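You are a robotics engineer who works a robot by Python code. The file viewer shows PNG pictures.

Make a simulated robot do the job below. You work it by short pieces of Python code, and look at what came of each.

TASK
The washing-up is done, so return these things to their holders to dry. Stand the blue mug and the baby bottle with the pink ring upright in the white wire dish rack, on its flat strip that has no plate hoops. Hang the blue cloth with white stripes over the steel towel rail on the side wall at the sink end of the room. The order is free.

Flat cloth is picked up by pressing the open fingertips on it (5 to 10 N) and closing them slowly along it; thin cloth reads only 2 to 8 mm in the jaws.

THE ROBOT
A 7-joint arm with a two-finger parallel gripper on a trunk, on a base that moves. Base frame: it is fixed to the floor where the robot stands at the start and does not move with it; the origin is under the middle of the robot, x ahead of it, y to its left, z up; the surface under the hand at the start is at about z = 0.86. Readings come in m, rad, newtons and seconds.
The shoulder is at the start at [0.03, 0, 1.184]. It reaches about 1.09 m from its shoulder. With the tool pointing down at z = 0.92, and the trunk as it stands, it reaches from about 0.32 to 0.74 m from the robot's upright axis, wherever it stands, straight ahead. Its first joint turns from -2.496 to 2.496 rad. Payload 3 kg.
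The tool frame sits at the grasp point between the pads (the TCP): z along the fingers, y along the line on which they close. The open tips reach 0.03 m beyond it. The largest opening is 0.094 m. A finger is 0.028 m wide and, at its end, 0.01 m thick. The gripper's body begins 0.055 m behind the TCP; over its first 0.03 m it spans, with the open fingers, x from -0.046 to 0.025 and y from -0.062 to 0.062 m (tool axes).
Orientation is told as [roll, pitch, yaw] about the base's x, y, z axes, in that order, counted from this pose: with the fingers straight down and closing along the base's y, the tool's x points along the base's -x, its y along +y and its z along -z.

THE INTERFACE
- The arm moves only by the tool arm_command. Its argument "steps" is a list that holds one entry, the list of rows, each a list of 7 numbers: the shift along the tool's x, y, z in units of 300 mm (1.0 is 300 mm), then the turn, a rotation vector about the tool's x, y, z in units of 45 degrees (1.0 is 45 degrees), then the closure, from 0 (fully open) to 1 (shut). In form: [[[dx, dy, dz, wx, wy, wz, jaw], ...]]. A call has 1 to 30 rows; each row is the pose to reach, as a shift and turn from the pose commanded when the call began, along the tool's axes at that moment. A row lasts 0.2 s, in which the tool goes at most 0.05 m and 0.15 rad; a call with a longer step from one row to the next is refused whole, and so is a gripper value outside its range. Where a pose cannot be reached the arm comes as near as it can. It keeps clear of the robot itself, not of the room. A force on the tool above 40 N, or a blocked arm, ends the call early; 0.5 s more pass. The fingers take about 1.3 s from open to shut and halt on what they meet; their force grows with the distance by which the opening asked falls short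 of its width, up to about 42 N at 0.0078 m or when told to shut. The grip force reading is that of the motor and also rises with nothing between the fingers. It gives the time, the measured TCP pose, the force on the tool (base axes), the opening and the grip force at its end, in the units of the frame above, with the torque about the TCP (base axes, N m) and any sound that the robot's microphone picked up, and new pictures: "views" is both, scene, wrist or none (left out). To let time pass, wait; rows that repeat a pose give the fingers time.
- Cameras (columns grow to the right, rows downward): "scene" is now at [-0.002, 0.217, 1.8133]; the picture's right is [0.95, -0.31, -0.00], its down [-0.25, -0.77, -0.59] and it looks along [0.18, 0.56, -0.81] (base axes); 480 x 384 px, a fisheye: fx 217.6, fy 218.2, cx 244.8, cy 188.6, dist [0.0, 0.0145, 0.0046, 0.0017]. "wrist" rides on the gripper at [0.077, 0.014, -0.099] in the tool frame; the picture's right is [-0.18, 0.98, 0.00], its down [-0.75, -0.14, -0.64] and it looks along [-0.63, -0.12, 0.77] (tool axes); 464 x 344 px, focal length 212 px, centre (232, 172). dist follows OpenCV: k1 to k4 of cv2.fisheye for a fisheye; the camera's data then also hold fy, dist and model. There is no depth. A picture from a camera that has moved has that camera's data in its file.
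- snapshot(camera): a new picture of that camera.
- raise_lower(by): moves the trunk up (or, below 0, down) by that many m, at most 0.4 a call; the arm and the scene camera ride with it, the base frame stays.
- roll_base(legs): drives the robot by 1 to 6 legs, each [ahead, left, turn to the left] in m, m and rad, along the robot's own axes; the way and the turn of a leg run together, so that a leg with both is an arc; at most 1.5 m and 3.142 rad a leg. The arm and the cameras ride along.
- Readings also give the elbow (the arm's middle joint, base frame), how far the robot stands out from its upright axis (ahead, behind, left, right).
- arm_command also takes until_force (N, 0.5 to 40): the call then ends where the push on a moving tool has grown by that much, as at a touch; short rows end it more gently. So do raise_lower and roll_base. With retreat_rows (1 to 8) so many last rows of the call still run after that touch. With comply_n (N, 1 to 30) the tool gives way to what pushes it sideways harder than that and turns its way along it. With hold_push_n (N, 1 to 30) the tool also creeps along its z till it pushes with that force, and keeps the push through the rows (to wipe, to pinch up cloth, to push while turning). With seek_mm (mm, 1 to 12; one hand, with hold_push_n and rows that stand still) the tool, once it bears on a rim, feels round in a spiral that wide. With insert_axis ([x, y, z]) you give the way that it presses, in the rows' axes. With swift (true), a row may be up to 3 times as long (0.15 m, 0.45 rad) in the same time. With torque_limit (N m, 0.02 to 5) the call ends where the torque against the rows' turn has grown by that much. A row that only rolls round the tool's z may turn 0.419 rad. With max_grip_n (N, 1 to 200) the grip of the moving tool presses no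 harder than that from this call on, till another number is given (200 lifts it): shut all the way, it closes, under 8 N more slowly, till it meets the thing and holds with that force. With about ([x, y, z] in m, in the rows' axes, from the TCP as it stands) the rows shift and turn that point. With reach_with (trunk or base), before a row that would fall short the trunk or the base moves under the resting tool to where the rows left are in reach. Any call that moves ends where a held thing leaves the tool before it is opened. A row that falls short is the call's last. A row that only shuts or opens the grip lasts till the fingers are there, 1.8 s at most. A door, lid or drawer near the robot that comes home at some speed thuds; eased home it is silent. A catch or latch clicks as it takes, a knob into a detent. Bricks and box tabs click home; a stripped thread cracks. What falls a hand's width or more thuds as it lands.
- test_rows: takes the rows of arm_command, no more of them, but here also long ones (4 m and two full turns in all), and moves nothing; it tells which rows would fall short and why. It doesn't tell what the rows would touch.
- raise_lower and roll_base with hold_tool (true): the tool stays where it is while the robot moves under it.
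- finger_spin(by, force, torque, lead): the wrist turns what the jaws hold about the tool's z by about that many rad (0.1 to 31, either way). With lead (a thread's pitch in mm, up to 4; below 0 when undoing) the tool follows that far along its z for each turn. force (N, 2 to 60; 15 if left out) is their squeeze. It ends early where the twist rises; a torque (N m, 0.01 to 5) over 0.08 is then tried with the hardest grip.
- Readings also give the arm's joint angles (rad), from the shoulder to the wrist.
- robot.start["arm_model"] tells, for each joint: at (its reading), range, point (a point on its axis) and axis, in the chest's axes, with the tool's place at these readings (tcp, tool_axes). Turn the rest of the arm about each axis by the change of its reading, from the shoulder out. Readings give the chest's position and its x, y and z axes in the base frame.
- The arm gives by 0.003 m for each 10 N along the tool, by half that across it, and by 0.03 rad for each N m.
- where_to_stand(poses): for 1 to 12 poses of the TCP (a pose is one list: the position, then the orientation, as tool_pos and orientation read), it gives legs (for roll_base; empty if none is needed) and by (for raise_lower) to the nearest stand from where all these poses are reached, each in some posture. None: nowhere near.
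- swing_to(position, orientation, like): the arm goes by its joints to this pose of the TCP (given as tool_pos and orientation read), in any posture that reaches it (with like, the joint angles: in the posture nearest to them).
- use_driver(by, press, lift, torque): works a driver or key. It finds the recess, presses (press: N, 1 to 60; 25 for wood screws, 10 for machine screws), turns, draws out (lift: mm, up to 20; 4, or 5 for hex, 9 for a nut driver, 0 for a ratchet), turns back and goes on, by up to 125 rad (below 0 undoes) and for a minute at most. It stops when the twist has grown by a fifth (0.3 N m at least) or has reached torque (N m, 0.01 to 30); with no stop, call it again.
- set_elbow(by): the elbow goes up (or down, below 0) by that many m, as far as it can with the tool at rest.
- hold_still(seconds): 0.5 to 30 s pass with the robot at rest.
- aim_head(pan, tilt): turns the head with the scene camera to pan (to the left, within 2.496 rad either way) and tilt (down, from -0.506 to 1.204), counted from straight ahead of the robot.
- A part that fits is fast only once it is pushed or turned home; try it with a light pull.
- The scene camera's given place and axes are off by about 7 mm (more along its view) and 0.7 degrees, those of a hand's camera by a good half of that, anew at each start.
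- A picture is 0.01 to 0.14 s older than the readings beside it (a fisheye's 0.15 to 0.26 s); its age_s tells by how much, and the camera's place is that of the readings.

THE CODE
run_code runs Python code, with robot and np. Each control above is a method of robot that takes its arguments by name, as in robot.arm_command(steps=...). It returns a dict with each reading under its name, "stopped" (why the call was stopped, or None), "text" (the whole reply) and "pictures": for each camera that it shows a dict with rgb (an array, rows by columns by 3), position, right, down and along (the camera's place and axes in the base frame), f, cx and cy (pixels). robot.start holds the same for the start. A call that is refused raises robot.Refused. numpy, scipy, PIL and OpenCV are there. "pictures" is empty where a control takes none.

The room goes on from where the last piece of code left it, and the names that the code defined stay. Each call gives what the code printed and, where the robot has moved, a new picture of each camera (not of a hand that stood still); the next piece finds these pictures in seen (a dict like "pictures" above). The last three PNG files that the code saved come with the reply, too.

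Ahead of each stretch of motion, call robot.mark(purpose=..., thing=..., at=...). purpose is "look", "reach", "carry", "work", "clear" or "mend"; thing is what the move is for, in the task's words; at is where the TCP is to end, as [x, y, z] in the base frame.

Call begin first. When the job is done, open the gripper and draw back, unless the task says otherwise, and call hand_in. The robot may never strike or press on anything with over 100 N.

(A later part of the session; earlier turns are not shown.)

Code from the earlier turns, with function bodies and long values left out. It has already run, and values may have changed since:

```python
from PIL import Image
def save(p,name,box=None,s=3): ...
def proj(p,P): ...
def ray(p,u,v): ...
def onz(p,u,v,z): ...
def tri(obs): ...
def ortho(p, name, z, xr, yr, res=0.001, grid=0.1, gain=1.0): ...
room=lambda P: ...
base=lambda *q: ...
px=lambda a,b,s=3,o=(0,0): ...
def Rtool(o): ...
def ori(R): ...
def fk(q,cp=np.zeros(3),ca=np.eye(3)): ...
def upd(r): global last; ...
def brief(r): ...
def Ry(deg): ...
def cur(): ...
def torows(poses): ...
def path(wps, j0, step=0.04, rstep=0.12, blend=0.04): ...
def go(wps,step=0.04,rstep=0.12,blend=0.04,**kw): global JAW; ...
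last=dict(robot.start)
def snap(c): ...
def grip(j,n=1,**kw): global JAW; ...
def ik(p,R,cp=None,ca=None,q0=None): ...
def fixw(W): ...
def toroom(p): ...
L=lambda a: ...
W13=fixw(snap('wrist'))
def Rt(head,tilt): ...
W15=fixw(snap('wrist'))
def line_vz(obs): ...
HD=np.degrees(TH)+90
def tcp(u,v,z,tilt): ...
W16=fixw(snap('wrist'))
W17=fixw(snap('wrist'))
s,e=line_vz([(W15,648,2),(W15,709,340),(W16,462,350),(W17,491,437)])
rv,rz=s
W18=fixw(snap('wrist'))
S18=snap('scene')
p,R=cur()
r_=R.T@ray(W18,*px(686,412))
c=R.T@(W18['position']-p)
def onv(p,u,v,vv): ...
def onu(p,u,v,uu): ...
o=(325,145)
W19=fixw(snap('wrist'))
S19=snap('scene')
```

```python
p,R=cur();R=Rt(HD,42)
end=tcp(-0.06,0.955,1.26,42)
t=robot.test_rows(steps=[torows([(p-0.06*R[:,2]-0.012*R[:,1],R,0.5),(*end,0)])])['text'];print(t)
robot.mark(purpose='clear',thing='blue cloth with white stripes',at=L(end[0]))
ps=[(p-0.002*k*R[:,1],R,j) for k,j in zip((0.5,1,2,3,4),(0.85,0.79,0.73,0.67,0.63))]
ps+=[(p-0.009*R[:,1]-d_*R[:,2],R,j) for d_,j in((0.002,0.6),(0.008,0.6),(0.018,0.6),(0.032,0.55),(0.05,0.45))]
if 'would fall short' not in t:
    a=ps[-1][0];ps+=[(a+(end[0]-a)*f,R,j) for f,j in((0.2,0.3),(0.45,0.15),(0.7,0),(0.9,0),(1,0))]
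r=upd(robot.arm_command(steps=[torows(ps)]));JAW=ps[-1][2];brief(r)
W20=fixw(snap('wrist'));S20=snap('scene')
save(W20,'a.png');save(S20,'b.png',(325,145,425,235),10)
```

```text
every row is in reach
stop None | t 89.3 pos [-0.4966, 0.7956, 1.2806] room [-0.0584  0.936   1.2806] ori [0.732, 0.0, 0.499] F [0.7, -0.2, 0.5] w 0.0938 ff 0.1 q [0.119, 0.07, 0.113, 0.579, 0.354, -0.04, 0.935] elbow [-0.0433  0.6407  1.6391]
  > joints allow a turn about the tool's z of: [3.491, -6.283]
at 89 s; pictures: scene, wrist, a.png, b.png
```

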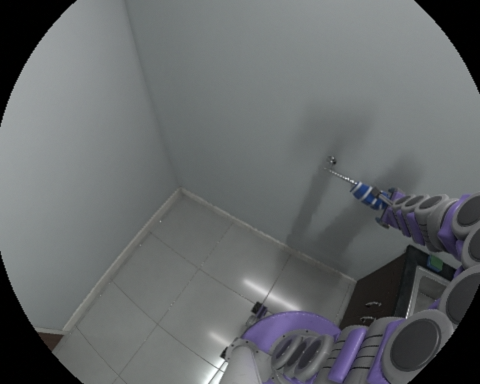

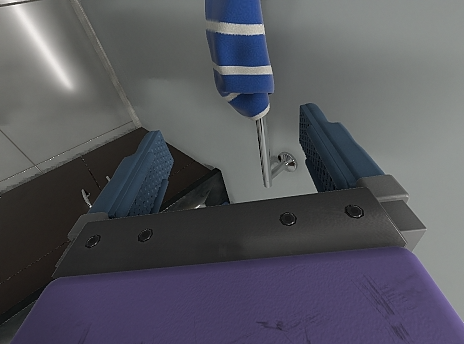

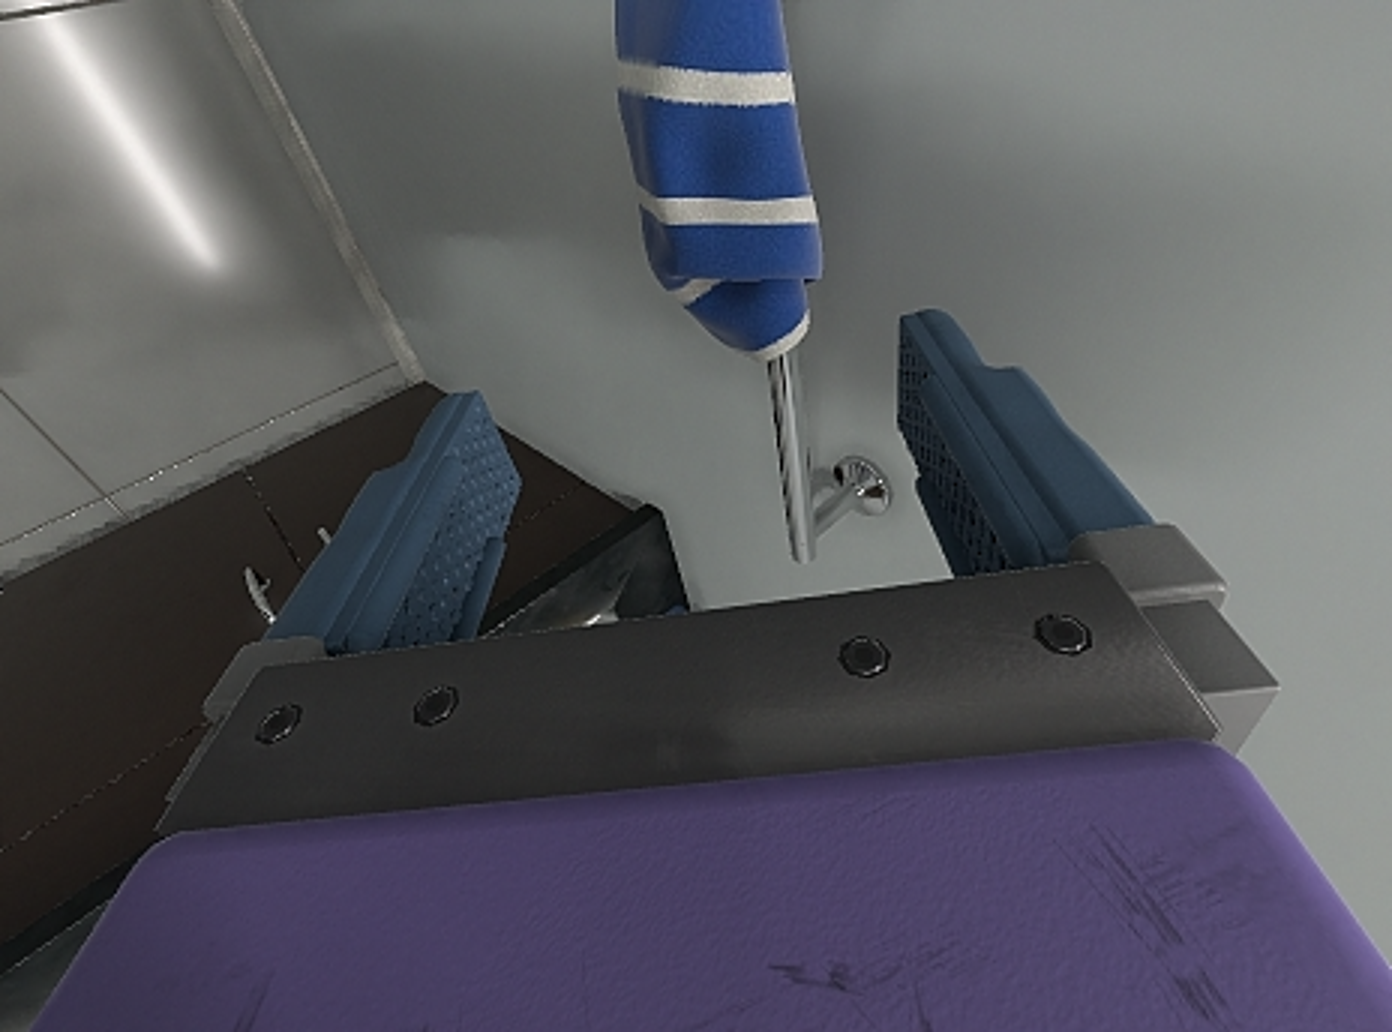

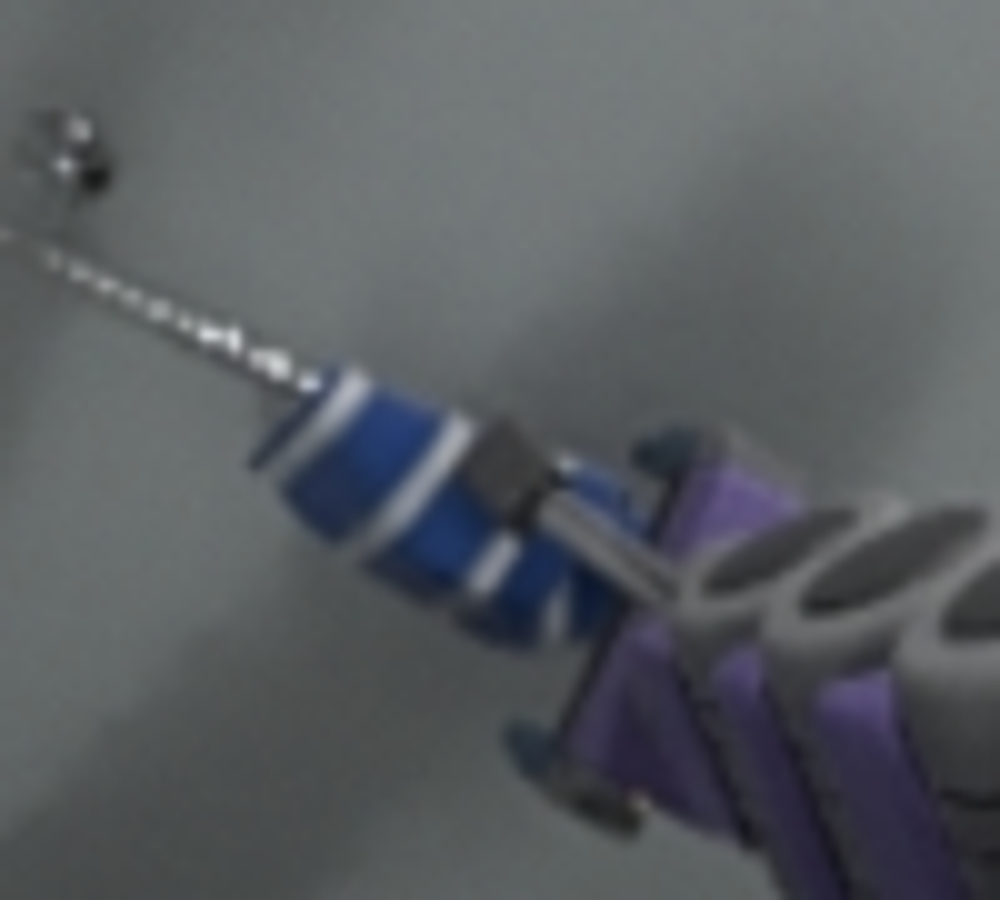

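```python
r=upd(robot.hold_still(seconds=3))
W21=fixw(snap('wrist'));S21=snap('scene')
r=upd(robot.hold_still(seconds=4))
W22=fixw(snap('wrist'));S22=snap('scene')
im=np.hstack([w['rgb'][0:150,160:310] for w in(W20,W21,W22)]);Image.fromarray(im).resize((1350,450),Image.BICUBIC).save('a.png')
im=np.hstack([w['rgb'][165:235,335:405] for w in(S20,S21,S22)]);Image.fromarray(im).resize((1470,490),Image.BICUBIC).save('b.png')
```

```text
at 96 s; pictures: scene, wrist, a.png, b.png
```

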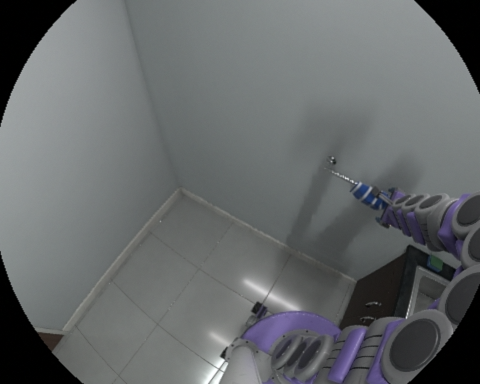

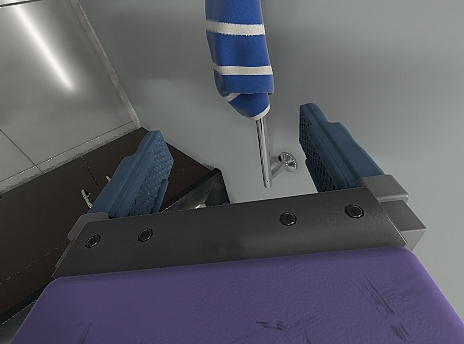

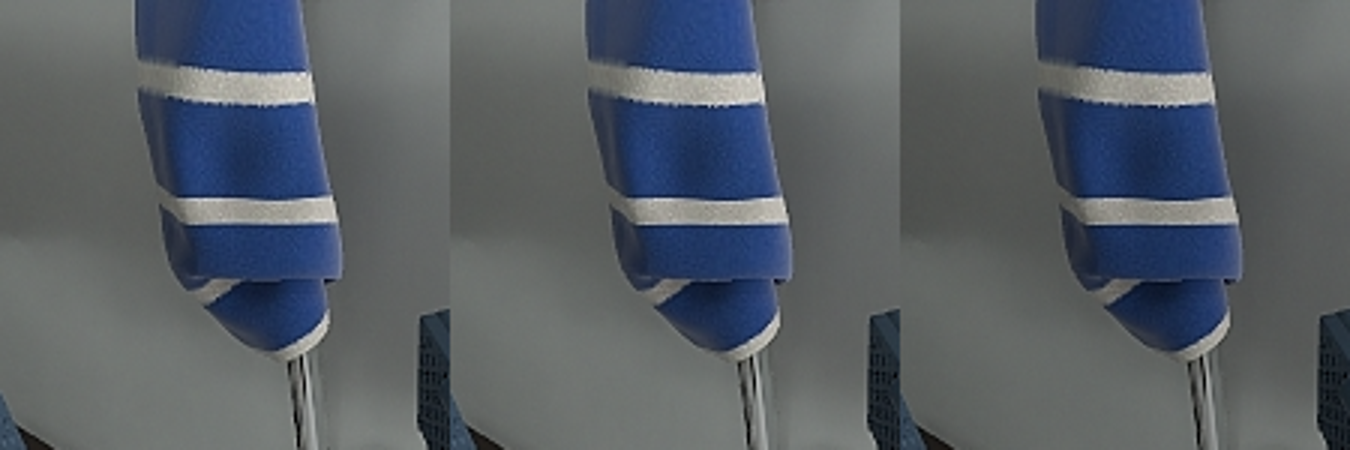

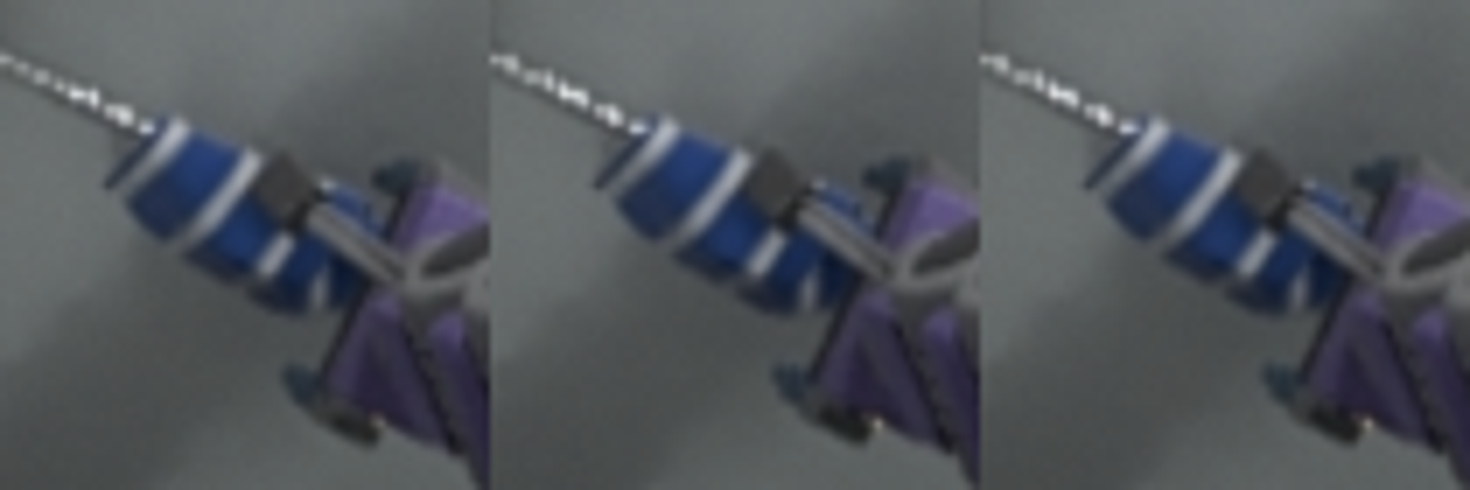

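```python
for vv in(1.06,1.075,1.09,1.1):print(vv,onv(W22,*px(640,200),vv),onv(W22,*px(617,75),vv),onv(S20,*px(455,622,10,o),vv),onv(S20,*px(345,562,10,o),vv))
print('top',onv(W22,*px(817,210),1.108),'back corner',[onv(S20,*px(250,468,10,o),vv) for vv in(1.12,1.14)])
print(room(S22['position']))
robot.mark(purpose='look',thing='dish rack with the blue mug and the baby bottle',at=L(last['tool_pos']))
r=upd(robot.aim_head(pan=-1.0,tilt=0.85))
S23=snap('scene');save(S23,'a.png');print(proj(S23,base(0.6,0.33,0.95))*3,proj(S23,base(0.724,0.33,0.95))*3)
```

```text
1.06 [-0.0679  1.06    1.1095] [-0.1147  1.06    1.1128] [-0.0445  1.06    1.0902] [-0.1024  1.06    1.0937]
1.075 [-0.0623  1.075   1.088 ] [-0.1131  1.075   1.0916] [-0.0386  1.075   1.0732] [-0.0979  1.075   1.0768]
1.09 [-0.0567  1.09    1.0665] [-0.1114  1.09    1.0703] [-0.0327  1.09    1.0562] [-0.0934  1.09    1.0599]
1.1 [-0.0529  1.1     1.0522] [-0.1103  1.1     1.0562] [-0.0288  1.1     1.0448] [-0.0904  1.1     1.0486]
top [-0.0528  1.108   1.1703] back corner [array([-0.1489,  1.12  ,  1.056 ]), array([-0.1448,  1.14  ,  1.0343])]
[-0.2939  0.4245  1.8112]
[1005.9635  625.1064] [1023.0913  578.6574]
at 98 s; pictures: scene, wrist, a.png
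```

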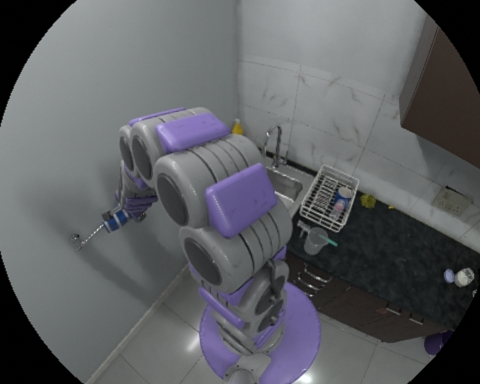

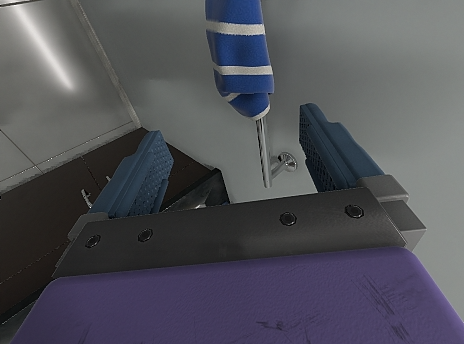

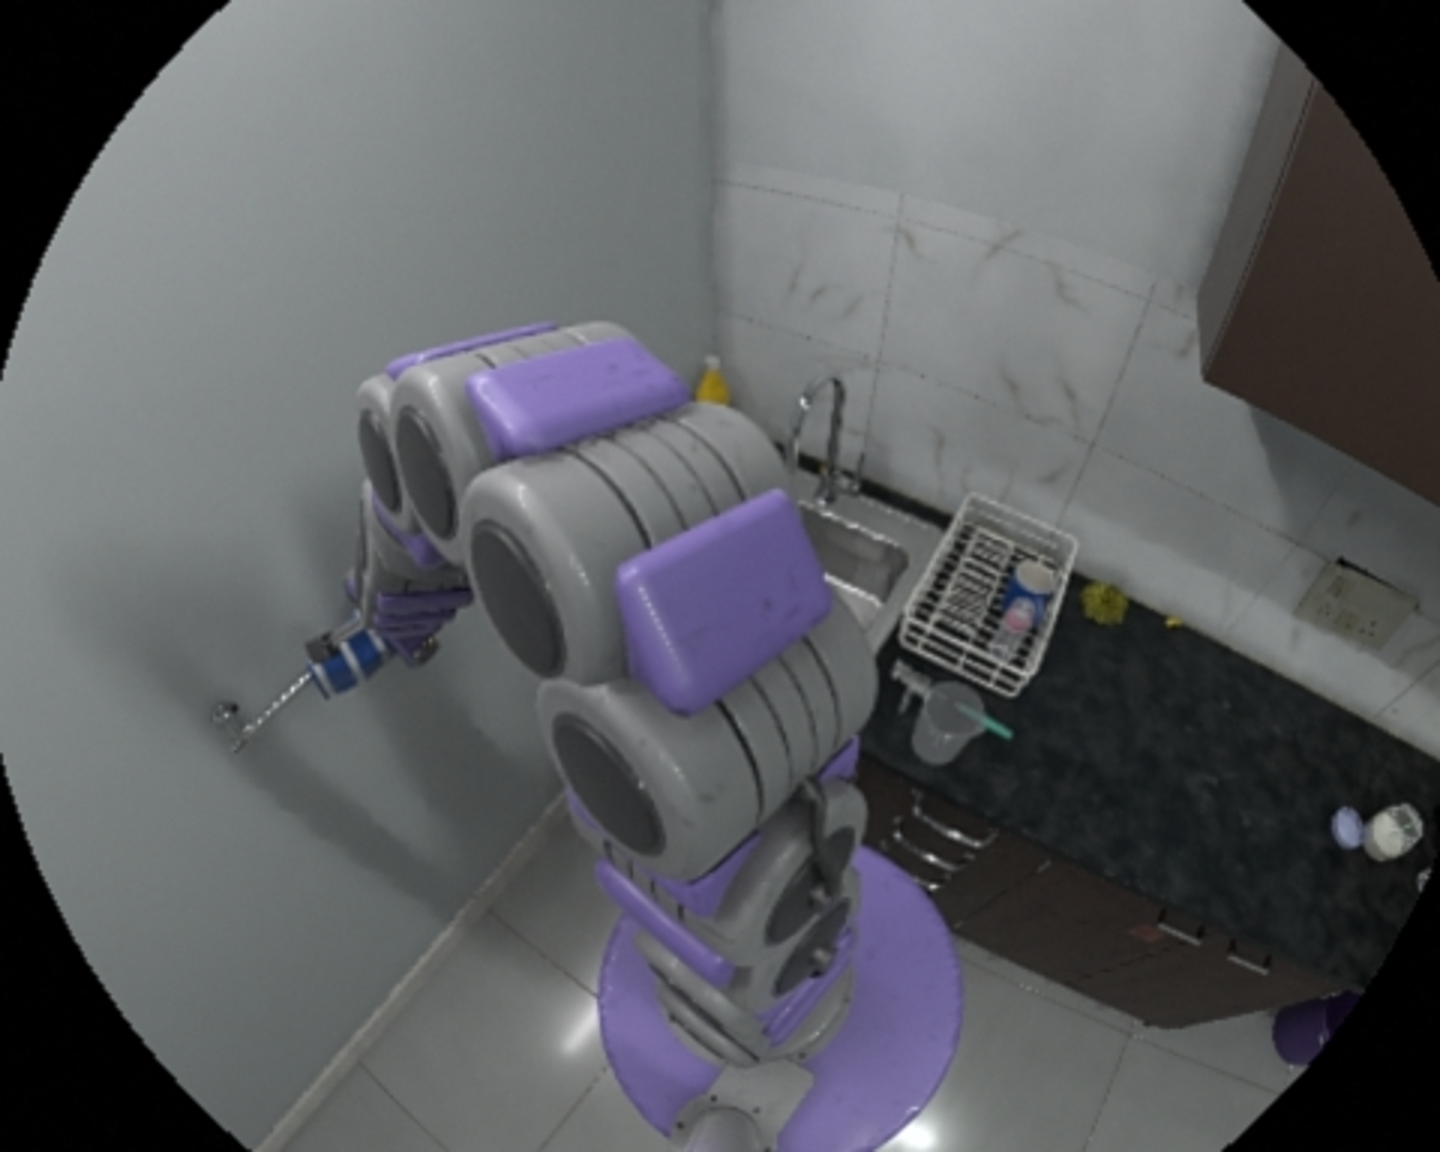

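Request:
hand_in()

```text
Handed in.
```

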